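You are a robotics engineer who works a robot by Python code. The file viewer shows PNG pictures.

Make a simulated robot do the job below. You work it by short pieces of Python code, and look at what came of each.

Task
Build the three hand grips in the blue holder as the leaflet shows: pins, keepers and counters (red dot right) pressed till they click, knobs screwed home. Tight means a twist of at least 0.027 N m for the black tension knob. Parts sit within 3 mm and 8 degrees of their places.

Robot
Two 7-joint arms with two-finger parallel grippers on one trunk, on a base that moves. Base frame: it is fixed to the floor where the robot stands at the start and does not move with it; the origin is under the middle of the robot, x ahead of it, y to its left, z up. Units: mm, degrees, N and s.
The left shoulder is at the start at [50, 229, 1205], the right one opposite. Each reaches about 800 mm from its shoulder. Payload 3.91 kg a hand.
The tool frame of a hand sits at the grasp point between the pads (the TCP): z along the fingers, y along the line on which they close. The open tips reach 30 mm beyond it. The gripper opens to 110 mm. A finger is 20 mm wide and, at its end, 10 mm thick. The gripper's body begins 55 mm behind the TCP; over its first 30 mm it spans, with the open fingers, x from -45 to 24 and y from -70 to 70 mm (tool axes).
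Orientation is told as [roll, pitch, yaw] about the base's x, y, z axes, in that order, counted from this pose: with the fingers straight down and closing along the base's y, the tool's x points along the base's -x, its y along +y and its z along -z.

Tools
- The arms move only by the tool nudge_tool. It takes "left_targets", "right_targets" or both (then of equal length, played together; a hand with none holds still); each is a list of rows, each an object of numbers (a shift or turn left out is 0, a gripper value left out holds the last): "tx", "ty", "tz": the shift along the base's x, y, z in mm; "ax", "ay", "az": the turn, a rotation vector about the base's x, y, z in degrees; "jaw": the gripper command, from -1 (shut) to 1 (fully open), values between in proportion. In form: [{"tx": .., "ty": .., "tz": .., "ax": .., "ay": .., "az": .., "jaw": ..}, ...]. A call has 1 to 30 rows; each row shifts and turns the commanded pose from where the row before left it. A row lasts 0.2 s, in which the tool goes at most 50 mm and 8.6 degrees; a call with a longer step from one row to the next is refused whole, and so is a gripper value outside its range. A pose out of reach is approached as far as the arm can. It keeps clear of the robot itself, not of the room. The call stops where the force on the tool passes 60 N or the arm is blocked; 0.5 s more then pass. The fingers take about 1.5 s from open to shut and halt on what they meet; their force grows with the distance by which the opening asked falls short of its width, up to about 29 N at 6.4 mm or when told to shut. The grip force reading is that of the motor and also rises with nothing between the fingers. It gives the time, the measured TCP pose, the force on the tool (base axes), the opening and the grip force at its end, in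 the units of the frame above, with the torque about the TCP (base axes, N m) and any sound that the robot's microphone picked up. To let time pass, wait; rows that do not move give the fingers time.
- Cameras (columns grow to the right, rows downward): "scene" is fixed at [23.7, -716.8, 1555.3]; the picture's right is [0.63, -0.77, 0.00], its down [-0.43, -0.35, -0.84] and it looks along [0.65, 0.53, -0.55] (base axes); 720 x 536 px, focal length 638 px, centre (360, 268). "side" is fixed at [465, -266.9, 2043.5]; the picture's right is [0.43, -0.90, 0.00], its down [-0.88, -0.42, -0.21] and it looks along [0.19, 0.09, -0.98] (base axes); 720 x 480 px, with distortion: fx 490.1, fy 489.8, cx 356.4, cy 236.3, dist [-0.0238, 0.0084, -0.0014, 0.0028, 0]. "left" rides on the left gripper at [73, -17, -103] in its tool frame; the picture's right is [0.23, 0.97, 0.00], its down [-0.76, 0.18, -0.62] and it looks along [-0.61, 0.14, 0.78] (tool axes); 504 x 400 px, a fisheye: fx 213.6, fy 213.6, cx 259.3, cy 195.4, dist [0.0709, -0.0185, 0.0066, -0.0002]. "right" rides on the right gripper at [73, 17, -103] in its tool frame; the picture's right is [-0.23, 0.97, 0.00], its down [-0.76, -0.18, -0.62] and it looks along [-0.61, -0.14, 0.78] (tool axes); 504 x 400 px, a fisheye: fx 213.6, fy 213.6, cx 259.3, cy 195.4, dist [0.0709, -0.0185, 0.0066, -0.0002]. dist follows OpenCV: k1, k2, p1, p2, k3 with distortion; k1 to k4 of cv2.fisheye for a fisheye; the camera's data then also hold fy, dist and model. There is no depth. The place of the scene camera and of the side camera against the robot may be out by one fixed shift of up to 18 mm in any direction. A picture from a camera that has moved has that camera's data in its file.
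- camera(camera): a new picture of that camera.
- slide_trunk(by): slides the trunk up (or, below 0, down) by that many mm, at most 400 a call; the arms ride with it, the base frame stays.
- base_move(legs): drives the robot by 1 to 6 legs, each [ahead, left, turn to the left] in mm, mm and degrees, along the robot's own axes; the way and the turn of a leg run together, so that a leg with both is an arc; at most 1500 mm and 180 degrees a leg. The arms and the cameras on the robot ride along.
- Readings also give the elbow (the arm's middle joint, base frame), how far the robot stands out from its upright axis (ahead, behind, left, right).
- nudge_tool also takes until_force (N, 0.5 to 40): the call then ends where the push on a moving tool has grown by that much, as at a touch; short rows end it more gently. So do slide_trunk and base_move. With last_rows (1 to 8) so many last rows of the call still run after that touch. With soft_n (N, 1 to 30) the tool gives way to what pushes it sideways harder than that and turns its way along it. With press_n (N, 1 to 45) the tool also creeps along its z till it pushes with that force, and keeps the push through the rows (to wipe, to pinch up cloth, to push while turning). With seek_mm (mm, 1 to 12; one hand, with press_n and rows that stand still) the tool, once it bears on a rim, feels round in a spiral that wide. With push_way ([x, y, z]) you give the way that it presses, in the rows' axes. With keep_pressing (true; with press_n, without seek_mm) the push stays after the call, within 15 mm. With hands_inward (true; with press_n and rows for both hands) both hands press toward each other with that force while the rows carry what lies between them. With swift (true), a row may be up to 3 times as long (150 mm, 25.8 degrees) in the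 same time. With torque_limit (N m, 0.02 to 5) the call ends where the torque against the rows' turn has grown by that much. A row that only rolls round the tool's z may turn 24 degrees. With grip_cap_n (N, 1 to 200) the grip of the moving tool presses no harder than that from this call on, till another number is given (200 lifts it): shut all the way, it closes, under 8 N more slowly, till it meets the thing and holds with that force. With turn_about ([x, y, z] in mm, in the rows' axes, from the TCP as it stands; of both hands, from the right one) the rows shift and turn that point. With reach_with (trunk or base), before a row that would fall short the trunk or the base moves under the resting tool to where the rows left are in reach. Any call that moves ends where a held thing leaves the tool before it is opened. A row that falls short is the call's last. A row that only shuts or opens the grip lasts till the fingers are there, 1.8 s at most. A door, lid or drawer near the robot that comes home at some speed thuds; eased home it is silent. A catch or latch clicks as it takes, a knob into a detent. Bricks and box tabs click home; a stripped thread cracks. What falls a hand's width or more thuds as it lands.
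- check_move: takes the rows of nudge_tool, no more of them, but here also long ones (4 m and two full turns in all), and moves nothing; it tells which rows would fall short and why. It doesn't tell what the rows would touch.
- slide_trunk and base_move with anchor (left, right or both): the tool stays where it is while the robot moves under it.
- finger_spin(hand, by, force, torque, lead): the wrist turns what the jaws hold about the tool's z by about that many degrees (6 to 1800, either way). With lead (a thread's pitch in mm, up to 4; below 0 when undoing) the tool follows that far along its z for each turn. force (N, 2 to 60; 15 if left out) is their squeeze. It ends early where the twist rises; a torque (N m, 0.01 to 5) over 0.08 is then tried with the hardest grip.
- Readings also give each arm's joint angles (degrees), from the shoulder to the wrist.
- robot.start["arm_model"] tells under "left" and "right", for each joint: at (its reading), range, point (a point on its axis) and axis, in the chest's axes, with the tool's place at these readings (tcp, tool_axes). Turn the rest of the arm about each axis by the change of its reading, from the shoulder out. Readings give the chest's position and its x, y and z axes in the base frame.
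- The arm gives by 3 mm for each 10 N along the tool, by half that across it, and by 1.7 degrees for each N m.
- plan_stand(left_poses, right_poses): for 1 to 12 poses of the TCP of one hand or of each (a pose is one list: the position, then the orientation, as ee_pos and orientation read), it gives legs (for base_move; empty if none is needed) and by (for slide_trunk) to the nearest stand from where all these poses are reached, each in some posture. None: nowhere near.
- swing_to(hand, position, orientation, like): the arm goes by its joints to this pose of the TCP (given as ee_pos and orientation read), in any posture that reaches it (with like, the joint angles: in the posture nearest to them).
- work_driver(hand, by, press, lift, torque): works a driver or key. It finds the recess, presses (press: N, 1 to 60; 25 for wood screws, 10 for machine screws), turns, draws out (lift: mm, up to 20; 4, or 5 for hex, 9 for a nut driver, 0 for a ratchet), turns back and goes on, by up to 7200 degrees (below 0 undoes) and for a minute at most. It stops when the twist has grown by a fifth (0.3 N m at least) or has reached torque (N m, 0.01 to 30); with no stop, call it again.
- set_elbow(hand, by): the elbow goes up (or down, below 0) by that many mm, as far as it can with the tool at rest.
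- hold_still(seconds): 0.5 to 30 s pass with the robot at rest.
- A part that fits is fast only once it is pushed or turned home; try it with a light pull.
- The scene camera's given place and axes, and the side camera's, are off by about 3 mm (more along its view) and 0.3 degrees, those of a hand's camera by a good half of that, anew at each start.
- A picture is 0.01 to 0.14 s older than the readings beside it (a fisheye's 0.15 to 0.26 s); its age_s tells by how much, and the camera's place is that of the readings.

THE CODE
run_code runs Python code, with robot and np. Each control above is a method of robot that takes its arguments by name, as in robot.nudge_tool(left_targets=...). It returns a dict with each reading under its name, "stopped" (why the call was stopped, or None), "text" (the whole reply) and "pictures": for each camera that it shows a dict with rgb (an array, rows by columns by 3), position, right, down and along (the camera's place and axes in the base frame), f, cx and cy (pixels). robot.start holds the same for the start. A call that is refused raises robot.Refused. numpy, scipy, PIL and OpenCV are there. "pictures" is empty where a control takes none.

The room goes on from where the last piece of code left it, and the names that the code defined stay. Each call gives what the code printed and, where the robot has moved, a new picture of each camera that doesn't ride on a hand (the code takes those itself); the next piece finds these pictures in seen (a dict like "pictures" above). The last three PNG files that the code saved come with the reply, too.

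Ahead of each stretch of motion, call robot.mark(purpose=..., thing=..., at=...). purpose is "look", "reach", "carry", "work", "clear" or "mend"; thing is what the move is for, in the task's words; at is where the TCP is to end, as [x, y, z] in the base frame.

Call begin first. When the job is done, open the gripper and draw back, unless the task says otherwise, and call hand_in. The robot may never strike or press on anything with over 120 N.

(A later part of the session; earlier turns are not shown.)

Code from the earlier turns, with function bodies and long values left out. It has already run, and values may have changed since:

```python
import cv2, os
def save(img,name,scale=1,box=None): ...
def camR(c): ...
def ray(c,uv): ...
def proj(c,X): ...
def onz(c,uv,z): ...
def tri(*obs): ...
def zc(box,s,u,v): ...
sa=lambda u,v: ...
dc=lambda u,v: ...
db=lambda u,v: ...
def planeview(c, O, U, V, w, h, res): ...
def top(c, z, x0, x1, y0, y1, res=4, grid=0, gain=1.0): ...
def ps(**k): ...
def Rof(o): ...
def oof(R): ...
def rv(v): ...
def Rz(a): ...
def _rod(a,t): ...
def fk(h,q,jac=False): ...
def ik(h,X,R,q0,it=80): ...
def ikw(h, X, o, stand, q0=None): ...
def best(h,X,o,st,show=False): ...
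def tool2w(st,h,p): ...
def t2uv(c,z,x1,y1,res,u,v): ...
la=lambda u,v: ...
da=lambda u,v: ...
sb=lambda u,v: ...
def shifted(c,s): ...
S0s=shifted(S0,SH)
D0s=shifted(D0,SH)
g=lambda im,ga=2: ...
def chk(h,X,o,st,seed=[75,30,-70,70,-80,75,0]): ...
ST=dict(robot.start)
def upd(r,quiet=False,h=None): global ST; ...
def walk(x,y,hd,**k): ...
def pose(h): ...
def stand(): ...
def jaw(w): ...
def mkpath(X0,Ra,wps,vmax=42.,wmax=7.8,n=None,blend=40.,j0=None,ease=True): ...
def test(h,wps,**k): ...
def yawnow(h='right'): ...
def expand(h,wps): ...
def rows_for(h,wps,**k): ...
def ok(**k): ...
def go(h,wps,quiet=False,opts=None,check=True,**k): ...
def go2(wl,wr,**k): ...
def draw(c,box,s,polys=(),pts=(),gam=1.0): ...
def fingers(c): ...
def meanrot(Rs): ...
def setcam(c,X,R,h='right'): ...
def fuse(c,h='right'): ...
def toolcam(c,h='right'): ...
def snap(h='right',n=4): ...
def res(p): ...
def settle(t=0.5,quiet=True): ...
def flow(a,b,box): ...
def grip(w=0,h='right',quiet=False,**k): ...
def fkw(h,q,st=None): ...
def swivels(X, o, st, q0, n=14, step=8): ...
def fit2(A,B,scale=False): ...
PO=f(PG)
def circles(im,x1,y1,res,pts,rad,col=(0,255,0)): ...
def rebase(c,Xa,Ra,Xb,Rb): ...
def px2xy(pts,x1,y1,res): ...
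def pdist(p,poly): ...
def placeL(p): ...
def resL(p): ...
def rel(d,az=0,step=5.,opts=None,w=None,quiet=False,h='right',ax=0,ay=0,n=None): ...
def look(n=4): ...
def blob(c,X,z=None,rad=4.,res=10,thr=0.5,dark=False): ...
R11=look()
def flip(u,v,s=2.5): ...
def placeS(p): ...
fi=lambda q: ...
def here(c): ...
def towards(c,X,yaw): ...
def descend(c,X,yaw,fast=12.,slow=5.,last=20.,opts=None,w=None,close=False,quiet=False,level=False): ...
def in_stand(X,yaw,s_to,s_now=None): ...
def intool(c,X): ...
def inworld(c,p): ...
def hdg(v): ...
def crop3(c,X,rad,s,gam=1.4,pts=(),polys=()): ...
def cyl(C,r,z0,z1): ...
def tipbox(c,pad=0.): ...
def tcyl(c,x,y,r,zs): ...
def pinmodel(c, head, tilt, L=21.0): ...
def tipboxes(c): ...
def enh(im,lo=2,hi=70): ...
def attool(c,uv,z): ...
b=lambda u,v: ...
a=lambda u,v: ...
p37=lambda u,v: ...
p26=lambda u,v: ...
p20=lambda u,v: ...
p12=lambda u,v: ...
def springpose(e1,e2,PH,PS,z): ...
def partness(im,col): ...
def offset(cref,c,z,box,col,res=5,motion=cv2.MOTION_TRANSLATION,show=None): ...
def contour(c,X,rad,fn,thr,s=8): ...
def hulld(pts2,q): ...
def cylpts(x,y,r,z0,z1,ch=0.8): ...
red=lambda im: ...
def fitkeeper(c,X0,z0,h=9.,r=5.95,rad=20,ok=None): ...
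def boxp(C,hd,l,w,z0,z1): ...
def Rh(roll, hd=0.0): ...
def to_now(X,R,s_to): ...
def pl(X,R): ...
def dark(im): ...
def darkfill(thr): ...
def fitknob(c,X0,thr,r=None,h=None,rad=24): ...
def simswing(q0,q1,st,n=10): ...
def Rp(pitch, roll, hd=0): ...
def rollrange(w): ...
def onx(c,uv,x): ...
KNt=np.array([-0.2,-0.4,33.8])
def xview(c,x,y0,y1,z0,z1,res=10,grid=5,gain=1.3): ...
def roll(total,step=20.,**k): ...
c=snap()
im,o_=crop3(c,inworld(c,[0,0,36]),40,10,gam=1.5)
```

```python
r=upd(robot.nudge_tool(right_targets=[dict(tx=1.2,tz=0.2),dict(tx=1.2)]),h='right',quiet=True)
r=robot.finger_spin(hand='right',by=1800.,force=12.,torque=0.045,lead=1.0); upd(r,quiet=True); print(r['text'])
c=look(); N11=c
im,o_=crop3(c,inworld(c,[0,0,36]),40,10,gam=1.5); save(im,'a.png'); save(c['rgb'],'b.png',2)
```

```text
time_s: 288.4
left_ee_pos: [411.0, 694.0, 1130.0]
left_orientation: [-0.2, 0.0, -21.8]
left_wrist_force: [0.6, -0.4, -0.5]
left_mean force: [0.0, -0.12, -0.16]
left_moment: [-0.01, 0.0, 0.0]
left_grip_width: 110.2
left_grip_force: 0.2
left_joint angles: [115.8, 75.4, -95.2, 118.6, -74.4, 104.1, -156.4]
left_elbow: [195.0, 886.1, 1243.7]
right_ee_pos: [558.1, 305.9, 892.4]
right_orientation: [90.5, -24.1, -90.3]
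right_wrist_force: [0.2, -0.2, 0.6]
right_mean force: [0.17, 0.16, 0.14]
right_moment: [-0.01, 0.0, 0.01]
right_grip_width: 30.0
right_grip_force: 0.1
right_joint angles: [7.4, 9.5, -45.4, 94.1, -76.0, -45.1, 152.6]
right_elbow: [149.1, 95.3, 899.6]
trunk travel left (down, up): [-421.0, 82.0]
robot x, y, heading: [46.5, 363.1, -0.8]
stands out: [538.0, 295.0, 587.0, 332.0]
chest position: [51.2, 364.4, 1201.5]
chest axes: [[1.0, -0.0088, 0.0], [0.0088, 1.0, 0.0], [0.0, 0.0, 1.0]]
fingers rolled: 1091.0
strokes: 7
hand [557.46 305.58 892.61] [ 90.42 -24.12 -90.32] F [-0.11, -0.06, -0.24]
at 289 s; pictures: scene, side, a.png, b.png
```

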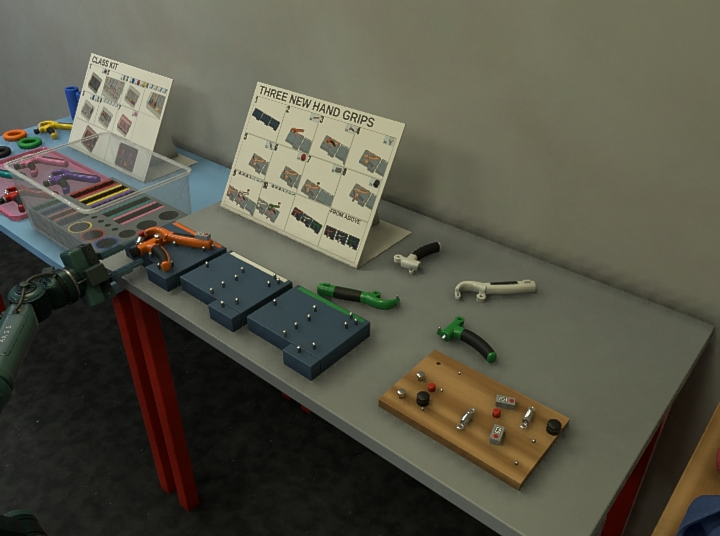

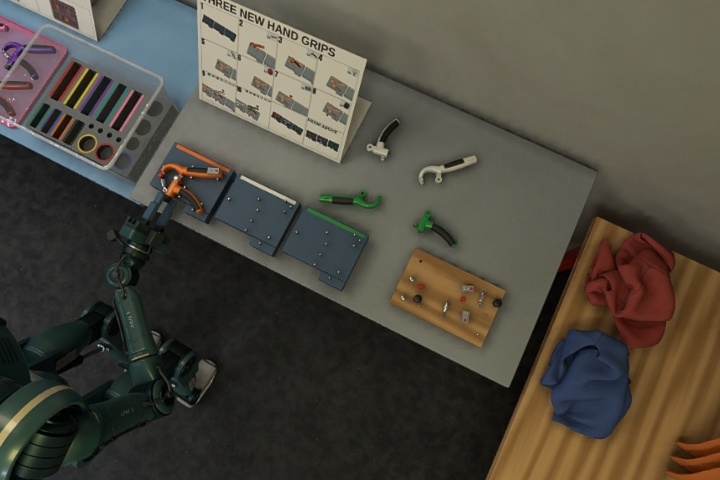

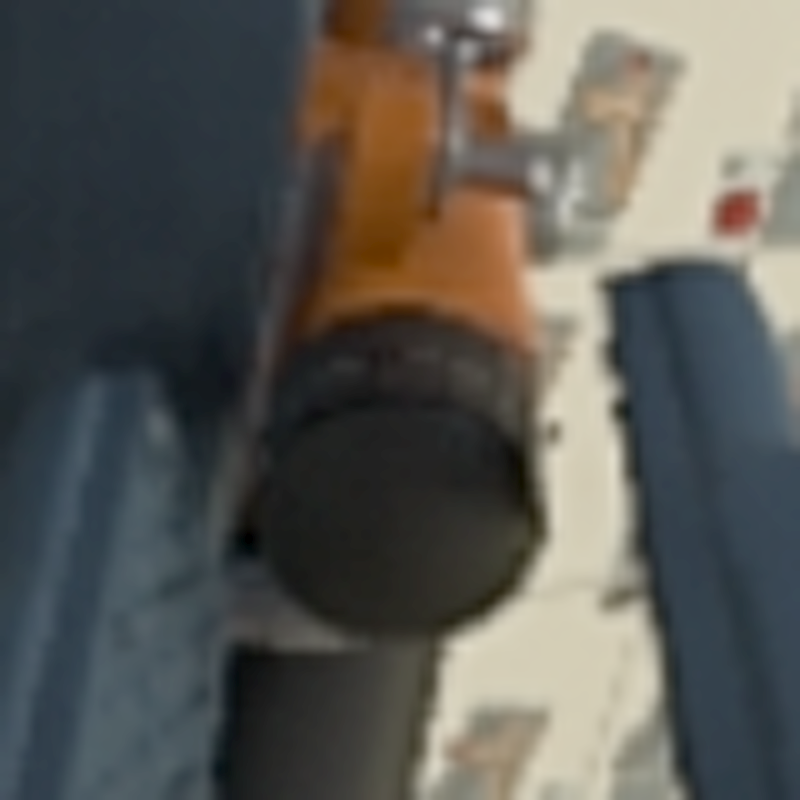

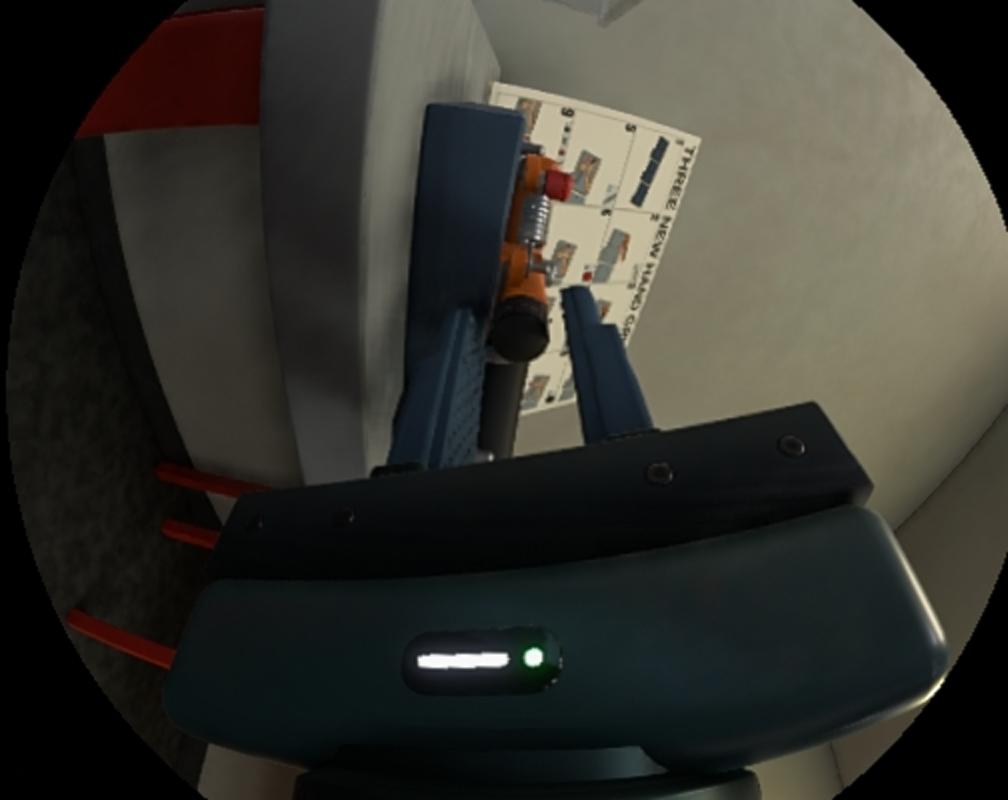

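```python
print(r['stopped'])
r=upd(robot.nudge_tool(right_targets=[dict(tx=-2.0,ty=0.5)]),h='right',quiet=True)
r=robot.finger_spin(hand='right',by=1080.,force=12.,torque=0.045,lead=0.8); upd(r,h='right'); print(r['stopped'])
c=look(); N12=c
im,o_=crop3(c,inworld(c,[0,0,36]),40,10,gam=1.5); save(im,'a.png'); save(c['rgb'],'b.png',2)
```

```text
None
time_s: 310.1 | right_ee_pos: [555.1, 305.5, 891.8] | right_orientation: [-90.3, -16.8, 89.8] | right_wrist_force: [0.4, 0.2, 0.3] | right_mean force: [0.09, -0.03, 0.05] | right_moment: [-0.02, -0.02, -0.01] | right_grip_width: 29.9 | right_grip_force: 0.1 | right_joint angles: [12.5, 14.1, -53.3, 94.4, -71.5, -52.4, 16.1] | right_elbow: [176.8, 73.7, 906.6] | robot x, y, heading: [46.5, 363.1, -0.8] | chest position: [51.2, 364.4, 1201.5] | fingers rolled: 86.0 | strokes: 3 | stopped: the twist at the wrist rose to the torque asked for
the twist at the wrist rose to the torque asked for
hand [555.08 306.24 892.17] [-90.41 -16.76  89.83] F [-0.26, 0.09, 0.44]
at 311 s; pictures: scene, side, a.png, b.png
```

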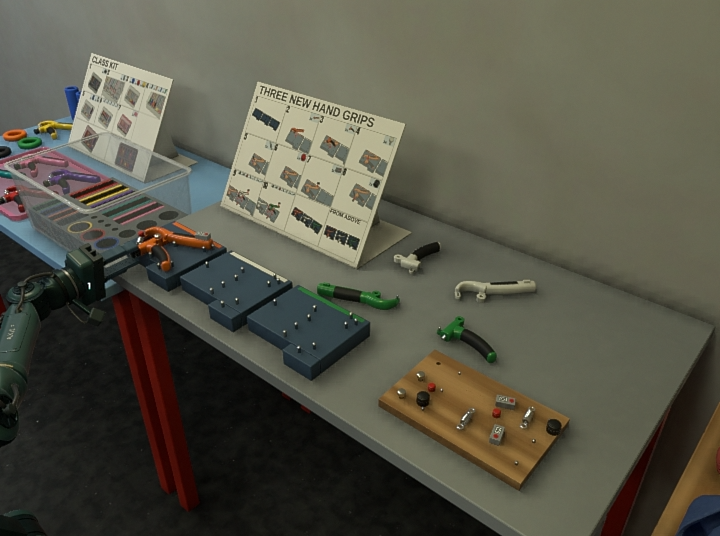

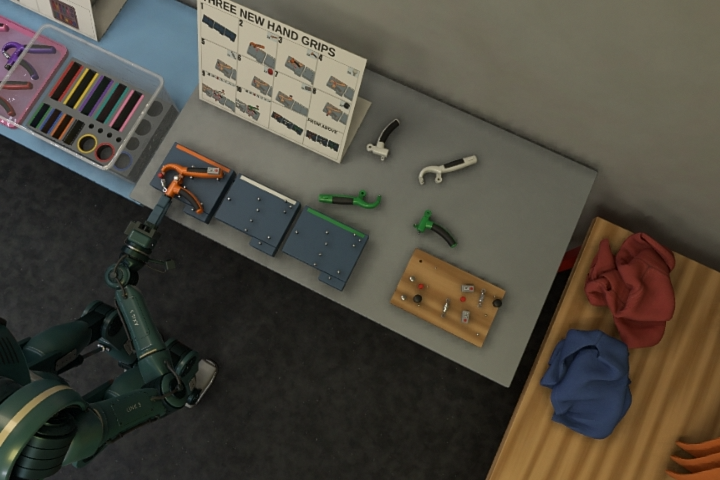

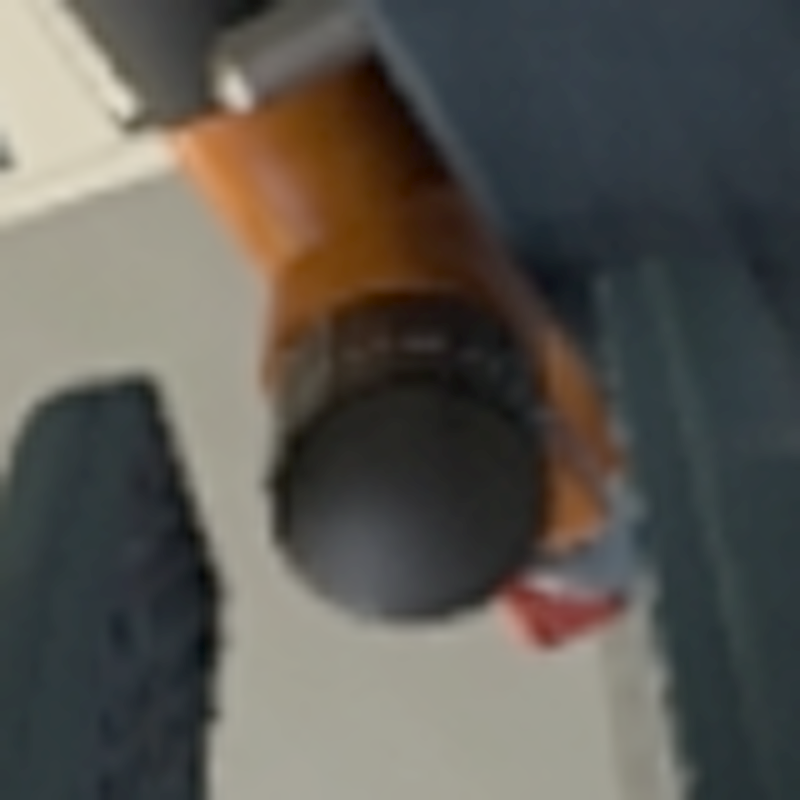

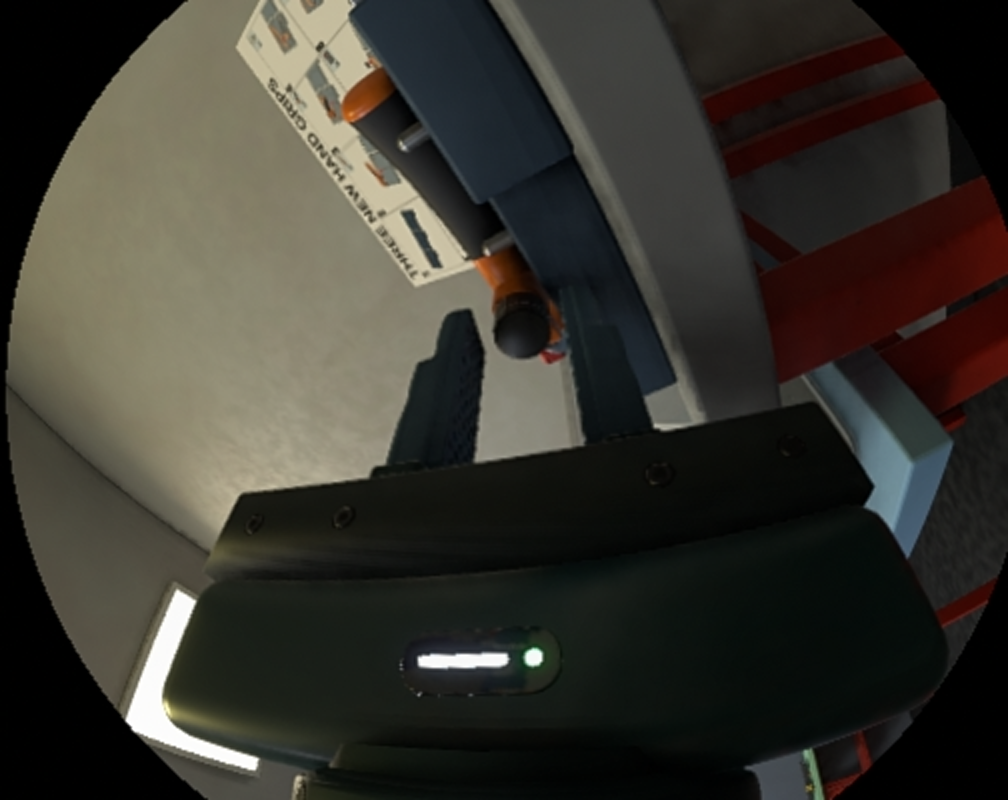

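```python
save(np.hstack([top(D0s,868,850,1080,-400,0,3,20,1.3),top(S0s,868,850,1080,-400,0,3,20,1.3)])[:, :],'a.png')
for n_ in ('outL','inL','eyeL','postL','cvxS','ccvS','eyeS','postS'): print(n_,np.round(np.array(globals()[n_]),1).tolist())
SA=(345,-90,16,1203)
for X,y in (([979,-303,885],-46),([979,-303,960],-46),([980,-115,884],-15),([673,78,917],-68.4),([606.6,69,916],-105),([606.6,69,985],-105)):
    chk('right',X,[0,0,y],SA)
```

```text
outL [[926.4, -488.6], [927.0, -492.9], [925.4, -497.9], [922.6, -502.9], [915.7, -510.0], [905.7, -515.0], [892.9, -517.0], [878.6, -516.0], [871.4, -515.1], [860.0, -517.1], [850.0, -520.0], [840.0, -522.7], [830.0, -525.0], [820.0, -527.3], [810.0, -529.4], [800.0, -531.0], [790.0, -532.6], [780.0, -534.0]]
inL [[865.7, -496.7], [860.0, -497.1], [850.0, -498.3], [840.0, -499.9], [830.0, -501.7], [820.0, -503.9], [810.0, -506.4], [800.0, -509.1], [790.0, -511.7], [780.0, -514.1]]
eyeL [878.0, -481.1]
postL [921.0, -477.3]
cvxS [[997.1, -516.2], [997.1, -510.0], [997.1, -502.5], [997.2, -492.5], [998.4, -482.5], [1001.2, -472.5], [1006.2, -460.0], [1011.0, -450.0], [1016.9, -440.0], [1023.4, -430.0], [1027.2, -426.2]]
ccvS [[1018.8, -515.0], [1017.5, -508.8], [1016.5, -502.5], [1016.5, -495.0], [1017.8, -485.0], [1020.2, -475.0], [1023.1, -465.0], [1027.2, -455.0], [1031.5, -447.5], [1036.6, -440.0], [1038.0, -435.6]]
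eyeS [983.3, -526.1]
postS [1021.2, -542.0]
[ 979 -303  885] [0, 0, -46] [  75.13   47.72  -89.03   64.09  -94.68   76.62 -101.18] 0.0 38.4 [ 723.34 -444.3  1146.05]
[ 979 -303  960] [0, 0, -46] [ 84.99  50.5  -91.8   68.95 -90.94  83.58 -99.45] 0.0 31.4 [ 722.22 -455.62 1183.87]
[ 980 -115  884] [0, 0, -15] [  78.25   21.69  -93.28   50.32  -93.63   77.19 -119.66] 0.0 37.8 [ 760.48 -308.9  1141.76]
[673  78 917] [0, 0, -68.4] [  85.06    2.41 -102.4    94.6   -96.05   77.89   -2.23] 0.0 25.4 [ 751.44 -204.84 1172.03]
[607.  69. 916.] [0, 0, -105] [  85.14   -0.7  -103.91  104.08  -98.23   77.84   47.25] 0.0 22.3 [ 746.06 -189.01 1172.04]
[607.  69. 985.] [0, 0, -105] [  97.18   -0.52 -100.76  106.75  -86.12   77.61   47.17] 0.0 22.5 [ 745.9  -189.84 1238.05]
at 311 s; pictures: none, as the robot has not moved
```

```python
save(top(D0s,868,860,1070,-400,0,3,20,1.3),'a.png')
GW=np.array([979,-303.4,960.])
p,y=in_stand(GW,-45.8,SA); print(p,y)
X,R=pose('right')
w=[([505,306,900],Rh(100),30),([500,220,960],Rp(0,-10,10),30),([500,20,1000],Rp(20,-75,18),45),(p+[-30,0,25],Rof([0,0,y]),45)]
rows=rows_for('right',w,wmax=8.4,n=30); print(len(rows_for('right',w,wmax=8.4)))
print(robot.check_move(right_targets=rows)['text'])
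```

```text
[591.76 -24.44 960.  ] -62.599999999999994
33
every row is in reach
at 311 s; pictures: scene, side, a.png
```

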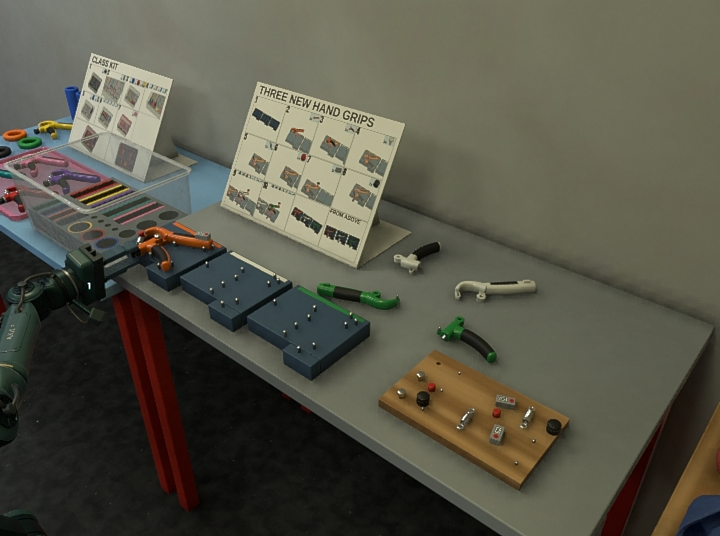

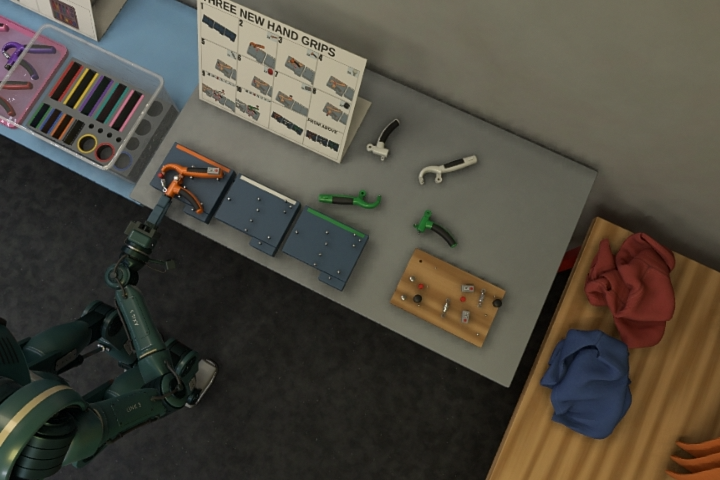

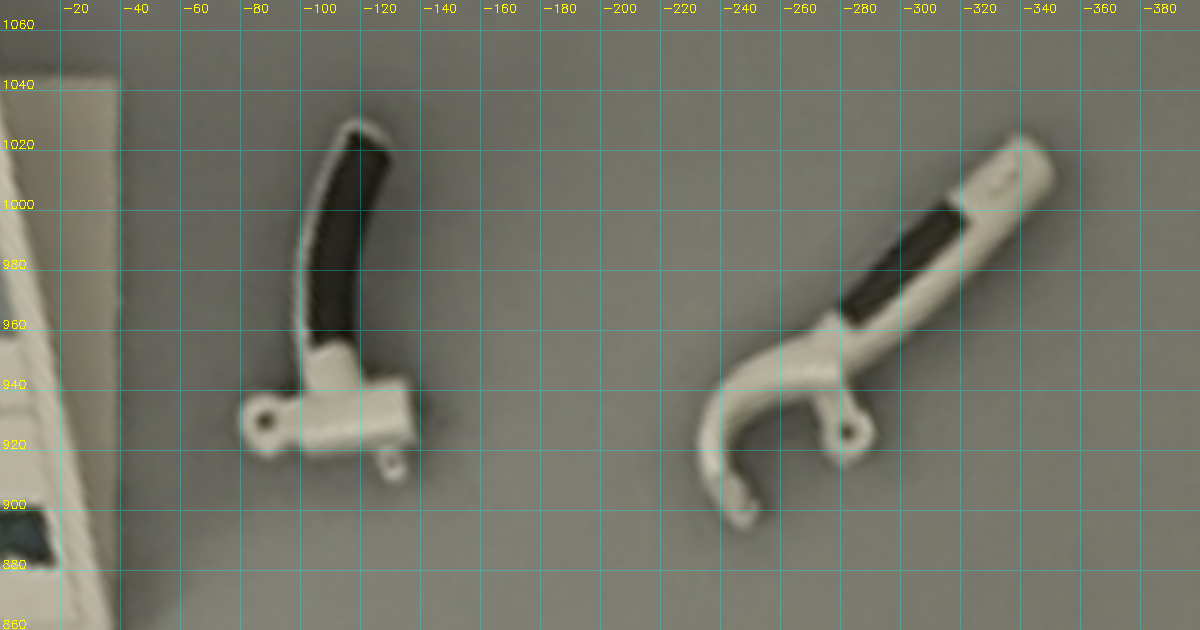

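```python
robot.mark(purpose='clear',thing='knob',at=[505.,306.,895.])
r=go('right',[([505,306,895],Rh(104),30)],vmax=25)
robot.mark(purpose='reach',thing='white long handle',at=[977.,-303.,885.])
w=[([500,220,960],Rp(0,-10,10),30),([500,20,1000],Rp(20,-75,18),45),(p+[-10,0,10],Rof([0,0,y]),45)]
rows=rows_for('right',w,wmax=8.3); print(len(rows))
print(robot.check_move(right_targets=rows_for('right',w,n=26)+[dict(az=-60.)]*4)['text'])
r=go('right',w,wmax=8.3)
```

```text
time_s: 311.9 | right_ee_pos: [503.8, 307.3, 895.0] | right_orientation: [-90.0, -13.9, 89.8] | right_wrist_force: [-0.2, 0.6, 0.3] | right_moment: [0.0, -0.01, -0.02] | right_grip_width: 29.9 | right_grip_force: 0.1 | right_joint angles: [6.2, 16.6, -55.4, 102.7, -73.9, -56.2, 11.1] | right_elbow: [144.4, 63.9, 904.3] | right joints allow a turn about the tool's z of: [140.0, -240.0] | robot x, y, heading: [46.5, 363.1, -0.8] | chest position: [51.2, 364.4, 1201.5]
32
every row is in reach
time_s: 320.6 | right_ee_pos: [581.2, -26.0, 969.5] | right_orientation: [-0.2, 0.0, -62.5] | right_wrist_force: [0.4, 0.0, 0.1] | right_moment: [0.01, 0.0, 0.0] | right_grip_width: 44.6 | right_grip_force: 0.1 | right_joint angles: [-58.5, 146.6, 16.3, 73.7, -39.5, 54.5, -113.0] | right_elbow: [329.5, -34.6, 1321.4] | right joints allow a turn about the tool's z of: [280.0, -70.0] | robot x, y, heading: [46.5, 363.1, -0.8] | chest position: [50.5, 365.5, 1200.8]
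at 321 s; pictures: scene, side
```

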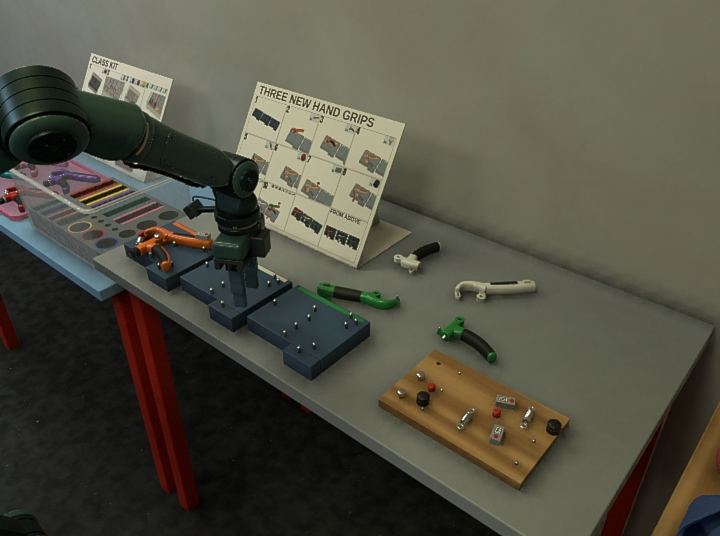

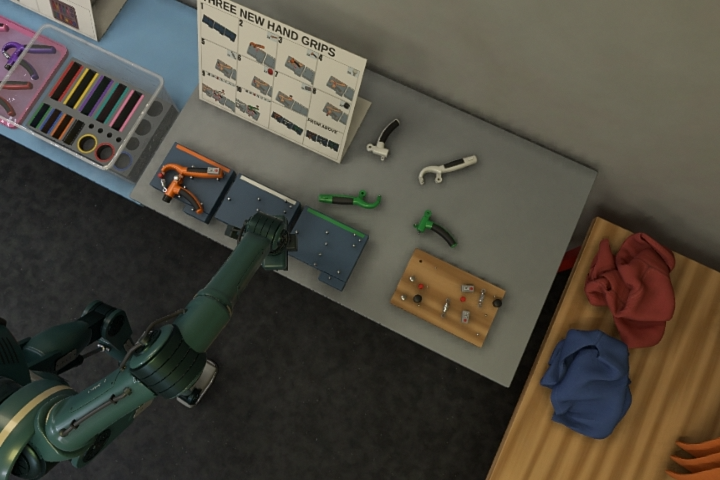

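```python
st=tuple(ST['robot x, y, heading'])+(ST['chest position'][2],)
q0=ST['right_joint angles']; X0,_=pose('right')
def swingcheck(q0,q1,st):
    Rb=Rz(st[2]); c=np.array([st[0],st[1],st[3]])
    P=np.array([Rb@fk('right',np.array(q0)*(1-t)+np.array(q1)*t)[0]+c for t in np.linspace(0,1,21)])
    d=P[-1]-P[0]; t=np.clip((P-P[0])@d/(d@d),0,1); dev=np.linalg.norm(P-P[0]-t[:,None]*d,axis=1).max()
    print('  dev',round(dev),'sink',round(min(P[0,2],P[-1,2])-P[:,2].min()),'maxx',round(P[:,0].max()),'miny',round(P[:,1].min()))
for end in ([470,-150,1000],[500,-130,1000],[440,-140,1010],[520,-90,1000],[480,-80,1010]):
    q1=chk('right',end,[0,0,-63],st,seed=[70,75,-75,80,-88,80,-110]); swingcheck(q0,q1,st)
```

```text
[ 470 -150 1000] [0, 0, -63] [  80.72   78.48  -80.84   86.56  -91.84   89.96 -109.87] 0.0 25.0 [ 169.88 -167.48 1190.88]
  dev 193 sink 0 maxx 576 miny -295
[ 500 -130 1000] [0, 0, -63] [  85.19   72.62  -85.7    82.61  -91.38   89.53 -107.87] 0.0 25.5 [ 200.69 -157.97 1192.97]
  dev 227 sink 12 maxx 576 miny -302
[ 440 -140 1010] [0, 0, -63] [  76.33   83.84  -75.18   95.03  -91.33   91.35 -106.82] 0.0 23.6 [ 141.31 -173.41 1193.41]
  dev 165 sink 0 maxx 576 miny -273
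[ 520  -90 1000] [0, 0, -63] [  87.59   67.79  -88.69   83.5   -90.79   88.99 -102.1 ] 0.0 26.0 [ 225.05 -147.86 1195.6 ]
  dev 260 sink 25 maxx 576 miny -294
[ 480  -80 1010] [0, 0, -63] [ 85.77  74.59 -85.01  94.99 -91.03  91.01 -97.47] 0.0 24.0 [ 190.68 -161.52 1195.09]
  dev 225 sink 1 maxx 576 miny -270
at 321 s; pictures: none, as the robot has not moved
```

```python
end=[440.,-140.,1010.]
q1=chk('right',end,[0,0,-63],st,seed=[70,75,-75,80,-88,80,-110])
r=upd(robot.swing_to(hand='right',position=end,orientation=[0.,0.,-63.],like=[float(v) for v in q1]),h='right')
if ST['right_joint angles'][0]>20:
    r=walk(345,-90,16)
```

```text
[ 440. -140. 1010.] [0, 0, -63] [  76.33   83.84  -75.18   95.03  -91.33   91.35 -106.82] 0.0 23.6 [ 141.31 -173.41 1193.41]
time_s: 325.3 | right_ee_pos: [440.1, -140.5, 1009.2] | right_orientation: [-0.2, 0.0, -63.0] | right_wrist_force: [-0.3, 0.7, -0.3] | right_moment: [0.0, 0.02, 0.0] | right_grip_width: 44.6 | right_grip_force: 0.0 | right_joint angles: [63.7, 84.5, -62.5, 95.5, -92.2, 91.7, -107.1] | right_elbow: [141.3, -172.0, 1194.2] | robot x, y, heading: [46.5, 363.1, -0.8] | chest position: [50.7, 365.5, 1205.6]
time_s: 330.1 | left_ee_pos: [595.8, 324.2, 1130.2] | left_orientation: [-0.1, 0.1, -5.4] | left_wrist_force: [0.3, 0.4, 0.7] | left_moment: [-0.01, 0.02, 0.02] | left_grip_width: 110.2 | left_grip_force: 0.0 | left_joint angles: [115.2, 75.6, -95.2, 118.9, -74.8, 103.7, -156.4] | left_elbow: [332.4, 448.1, 1246.9] | right_ee_pos: [859.8, -468.9, 1009.6] | right_orientation: [-0.1, 0.2, -46.6] | right_wrist_force: [0.0, 1.1, -0.2] | right_moment: [-0.01, 0.01, -0.01] | right_grip_width: 44.6 | right_grip_force: 0.0 | right_joint angles: [63.7, 84.6, -62.5, 95.5, -92.2, 91.7, -107.1] | right_elbow: [580.8, -582.9,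 1193.5] | robot x, y, heading: [344.8, -96.1, 15.7] | chest position: [343.4, -93.9, 1205.3]
at 330 s; pictures: scene, side
```

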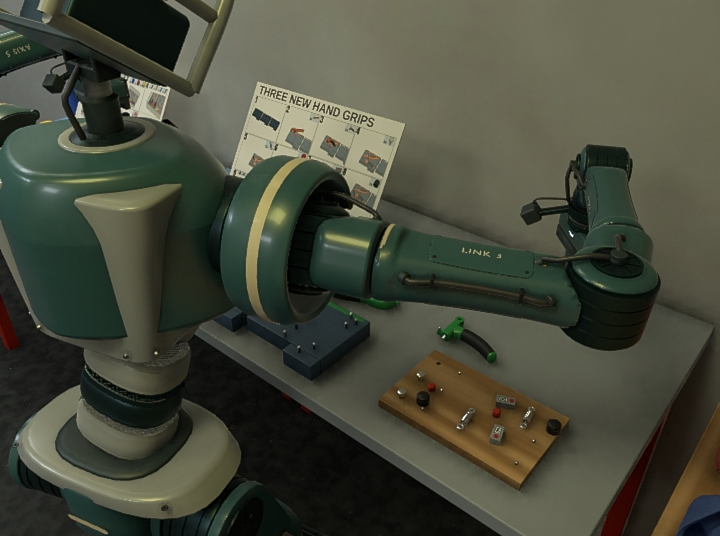

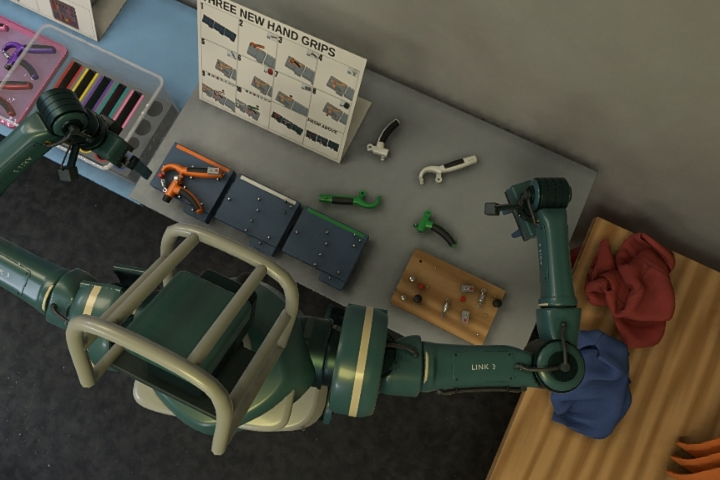

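```python
r=go('right',[([960,-325,975],[0,0,-46],45),([976,-303,945],[0,0,-46],45)])
c=look(); W1=c
save(top(c,862,885,1040,-365,-220,6,10,1.2),'a.png')
cl=snap('left',n=6); save(top(cl,895,560,730,190,380,5,10,1.2),'b.png')
```

```text
time_s: 331.9 | right_ee_pos: [974.8, -305.1, 944.7] | right_orientation: [-0.2, 0.0, -46.3] | right_wrist_force: [0.8, 1.1, -0.3] | right_moment: [0.01, 0.02, 0.03] | right_grip_width: 44.6 | right_grip_force: 0.1 | right_joint angles: [68.4, 47.8, -65.8, 68.4, -106.2, 91.8, -100.7] | right_elbow: [712.5, -446.8, 1133.4] | right joints allow a turn about the tool's z of: [280.0, -70.0] | robot x, y, heading: [344.7, -96.0, 15.7] | chest position: [343.1, -93.6, 1205.3]
hand [ 975.55 -305.41  945.6 ] [  0.03  -0.01 -46.2 ] F [-0.02, 0.0, -0.12]
at 332 s; pictures: scene, side, a.png, b.png
```

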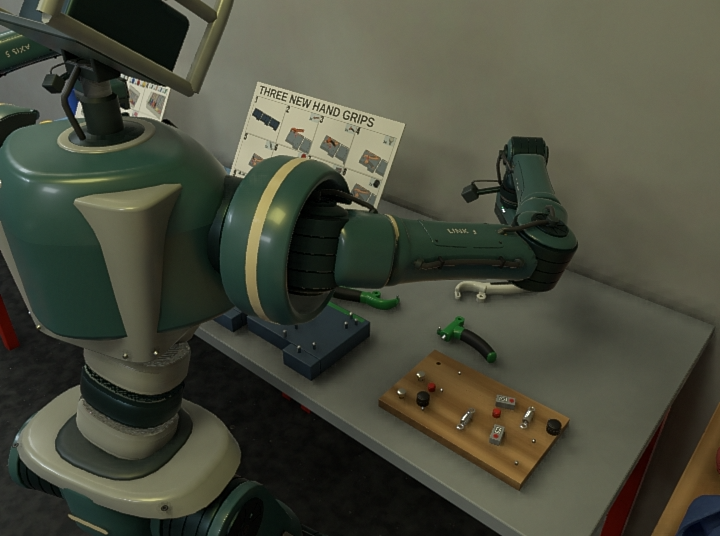

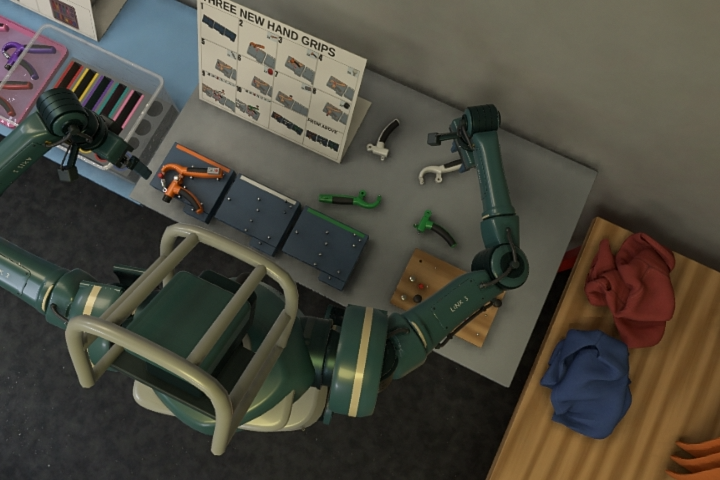

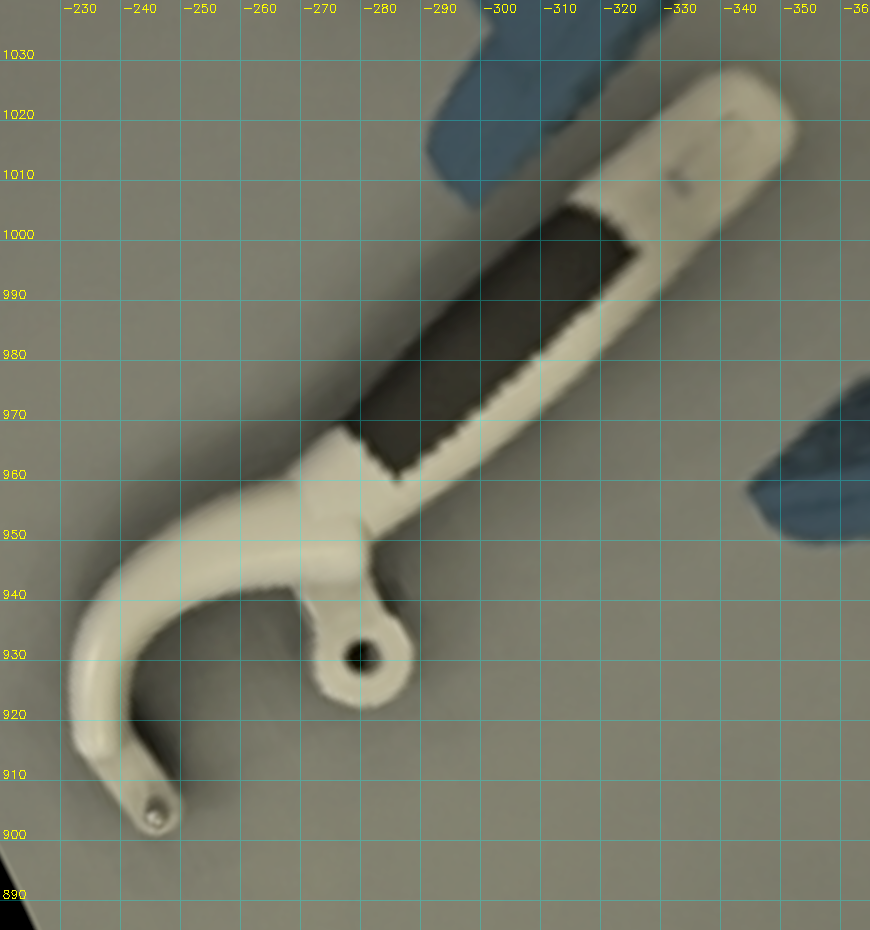

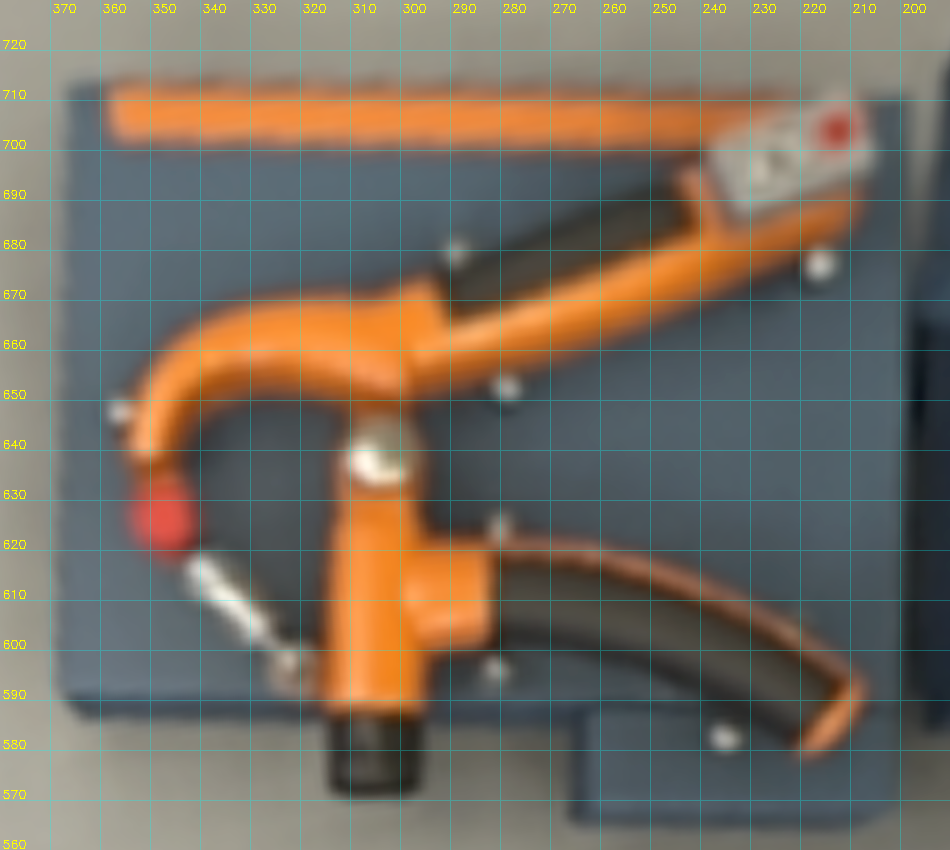

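```python
r=descend(W1,[980.1,-301.1,885.5],-46.2,fast=12,slow=5,last=20,w=38,opts=dict(until_force=4))
c=look(); W2=c
save(top(c,862,885,1040,-365,-220,6,10,1.2),'a.png')
```

```text
time_s: 335.3 | right_ee_pos: [980.2, -298.2, 885.4] | right_orientation: [0.0, 0.1, -46.2] | right_wrist_force: [-0.4, -0.3, -0.5] | right_moment: [0.0, -0.01, -0.01] | right_grip_width: 37.4 | right_grip_force: 0.0 | right_joint angles: [64.0, 44.2, -67.5, 62.5, -108.0, 84.7, -102.5] | right_elbow: [714.0, -435.9, 1108.9] | right joints allow a turn about the tool's z of: [280.0, -70.0] | robot x, y, heading: [344.7, -96.0, 15.7] | chest position: [343.1, -93.7, 1205.3]
hand [ 980.91 -298.38  885.97] [ -0.04  -0.03 -46.21] F [0.16, 0.58, -0.13]
at 336 s; pictures: scene, side, a.png
```

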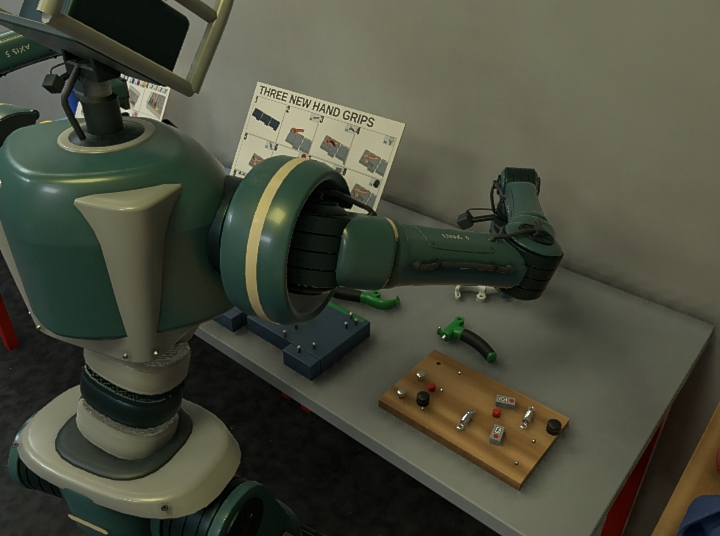

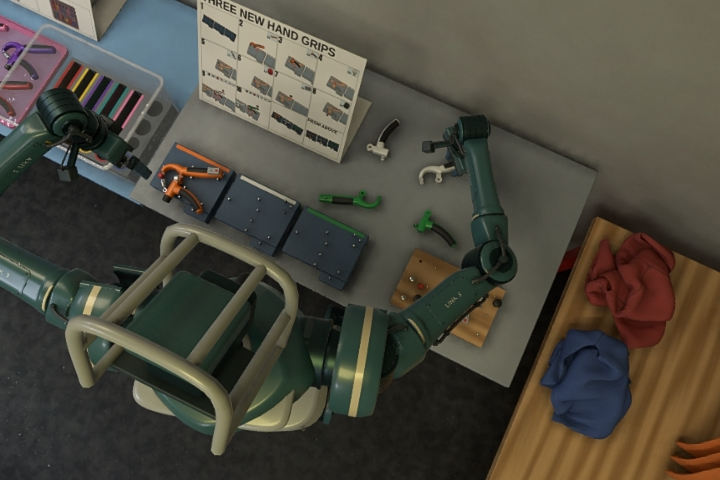

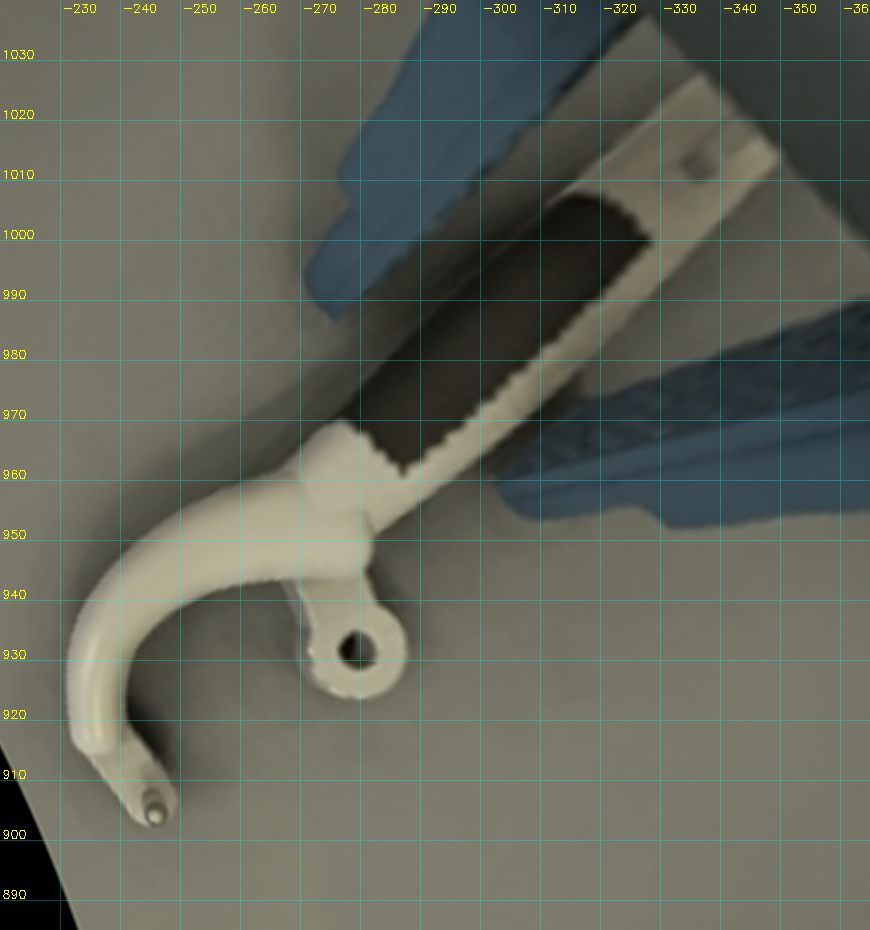

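```python
r=upd(robot.nudge_tool(right_targets=[{'tx':0.3,'ty':-1.8},{'jaw':-1.}]),h='right')
c=snap(); W3=c; print(c['X'])
save(top(c,861,885,1000,-320,-220,9,10,1.2),'a.png')
```

```text
time_s: 336.5 | right_ee_pos: [979.5, -301.8, 886.6] | right_orientation: [0.1, 0.1, -46.2] | right_wrist_force: [-0.2, 0.2, -0.5] | right_moment: [0.05, 0.03, -0.01] | right_grip_width: 22.9 | right_grip_force: 28.6 | right_joint angles: [64.0, 44.5, -67.5, 62.5, -107.9, 84.7, -102.7] | right_elbow: [716.5, -439.2, 1108.8] | right joints allow a turn about the tool's z of: [280.0, -70.0] | robot x, y, heading: [344.7, -96.0, 15.7] | chest position: [343.1, -93.6, 1205.3]
[ 979.81 -301.38  886.55]
at 337 s; pictures: scene, side, a.png
```

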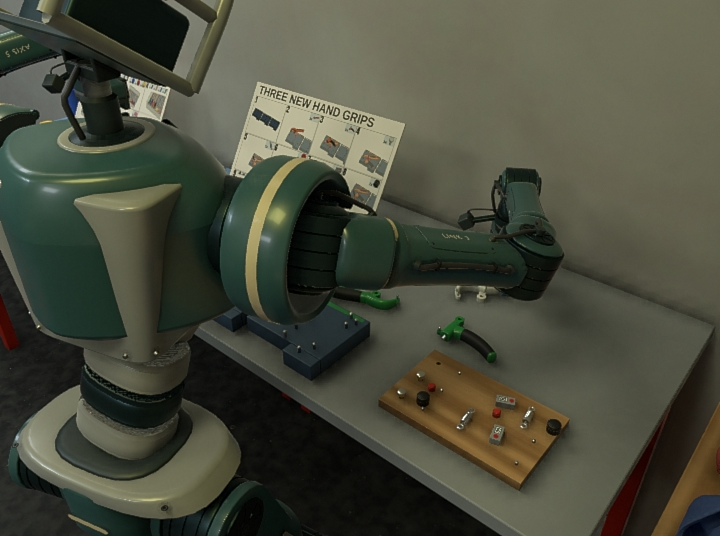

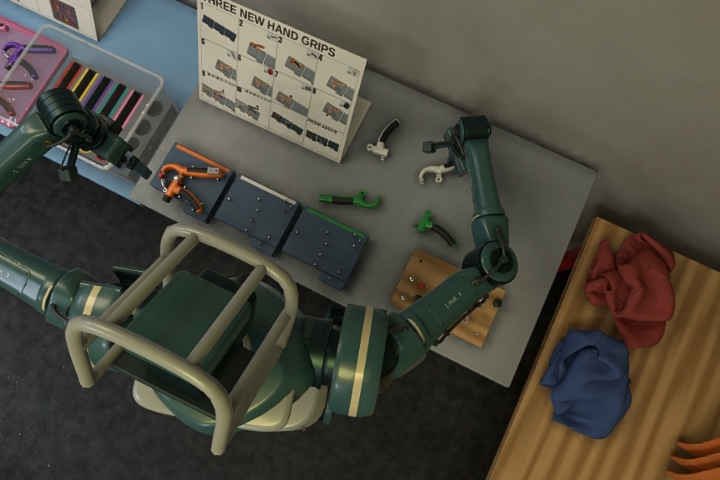

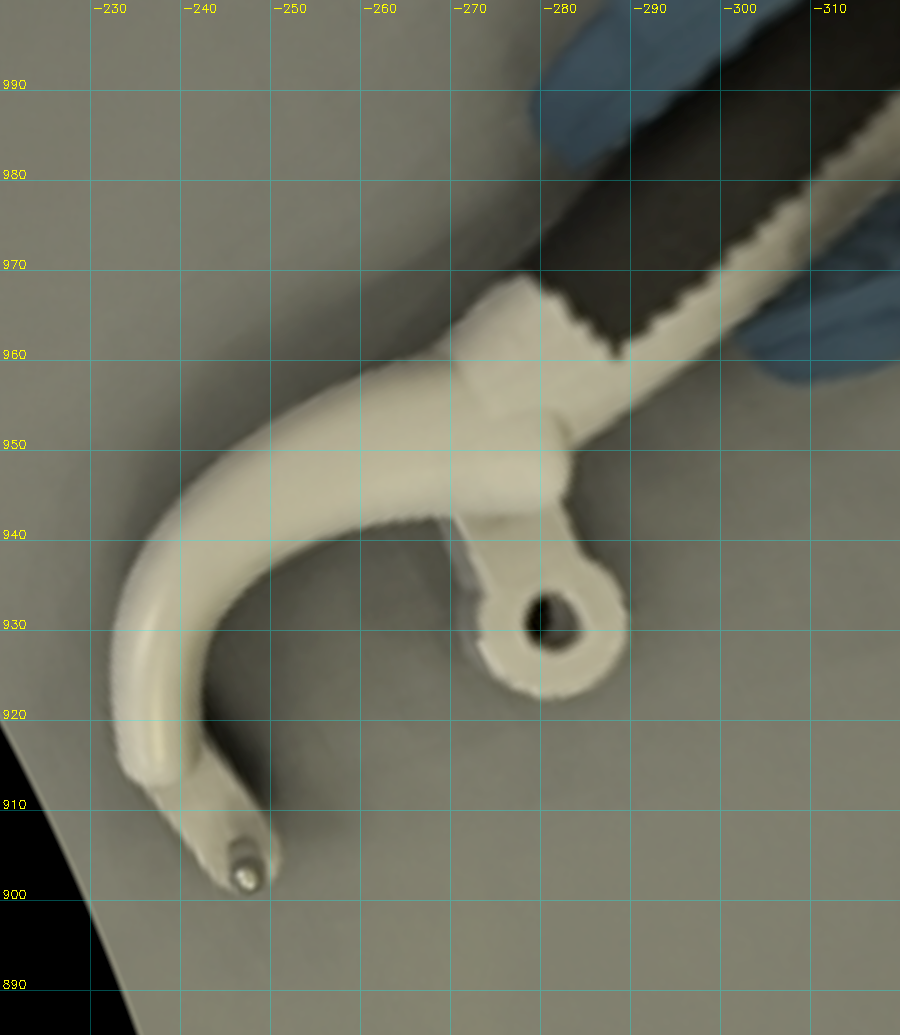

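```python
EW=intool(W3,[930.9,-281.5,861]); PWt=intool(W3,[904.5,-247.3,861]); print(EW,PWt)
PW=PO-[2.9,190]
eyeW=np.array([637.8,305.6])-[2.9,190]
o=[0,0,-68.4]
tgt=np.r_[eyeW,0]-Rof(o)@EW; tgt[2]=946; print(tgt)
X,R=pose('right')
robot.mark(purpose='carry',thing='white long handle',at=[float(tgt[0]),float(tgt[1]),918.5])
r=go('right',[(X+[0,0,70],[0,0,-46.2]),([760,-110,975],[0,0,-64]),([678,55,970],o),(tgt,o)])
c=look(); W4=c
im=top(c,891,570,730,0,190,5,10,1.2); circles(im,730,190,5,PW,3); save(im,'a.png')
def toolview(c,z,x0,x1,y0,y1,res=8,gain=1.2):
    O=inworld(c,[x1,y0,z]); im=planeview(c,O,c['R'][:,1],-c['R'][:,0],y1-y0,x1-x0,res); im=np.ascontiguousarray(g(im,gain)); ov=im.copy()
    for x in np.arange(np.ceil(x0/10)*10,x1,10):
        r=int(round((x1-x)*res)); cv2.line(ov,(0,r),(im.shape[1],r),(0,255,255),1); cv2.putText(im,'%d'%x,(2,r-2),0,0.4,(255,255,0),1)
    for y in np.arange(np.ceil(y0/10)*10,y1,10):
        q=int(round((y-y0)*res)); cv2.line(ov,(q,0),(q,im.shape[0]),(0,255,255),1); cv2.putText(im,'%d'%y,(q+2,12),0,0.4,(255,255,0),1)
    return cv2.addWeighted(ov,0.25,im,0.75,0)
save(np.hstack([toolview(R11,24,-10,110,-40,30),toolview(W4,25.5,-10,110,-40,30)]),'b.png')
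```

```text
[ 48.19 -21.56  25.55] [ 91.15 -16.96  25.56]
[672.69  78.73 946.  ]
time_s: 340.2 | right_ee_pos: [673.7, 82.3, 944.0] | right_orientation: [-0.1, -0.3, -68.5] | right_wrist_force: [-0.1, 0.6, -0.7] | right_moment: [0.01, -0.01, 0.01] | right_grip_width: 22.8 | right_grip_force: 28.7 | right_joint angles: [72.5, 1.9, -85.6, 93.3, -107.2, 94.9, -5.7] | right_elbow: [735.7, -209.0, 1113.6] | right joints allow a turn about the tool's z of: [190.0, -160.0] | robot x, y, heading: [344.7, -96.1, 15.7] | chest position: [341.8, -92.9, 1206.0]
hand [672.95  82.53 943.64] [ -0.23  -0.32 -68.47] F [0.24, 0.03, -0.76]
at 341 s; pictures: scene, side, a.png, b.png
```

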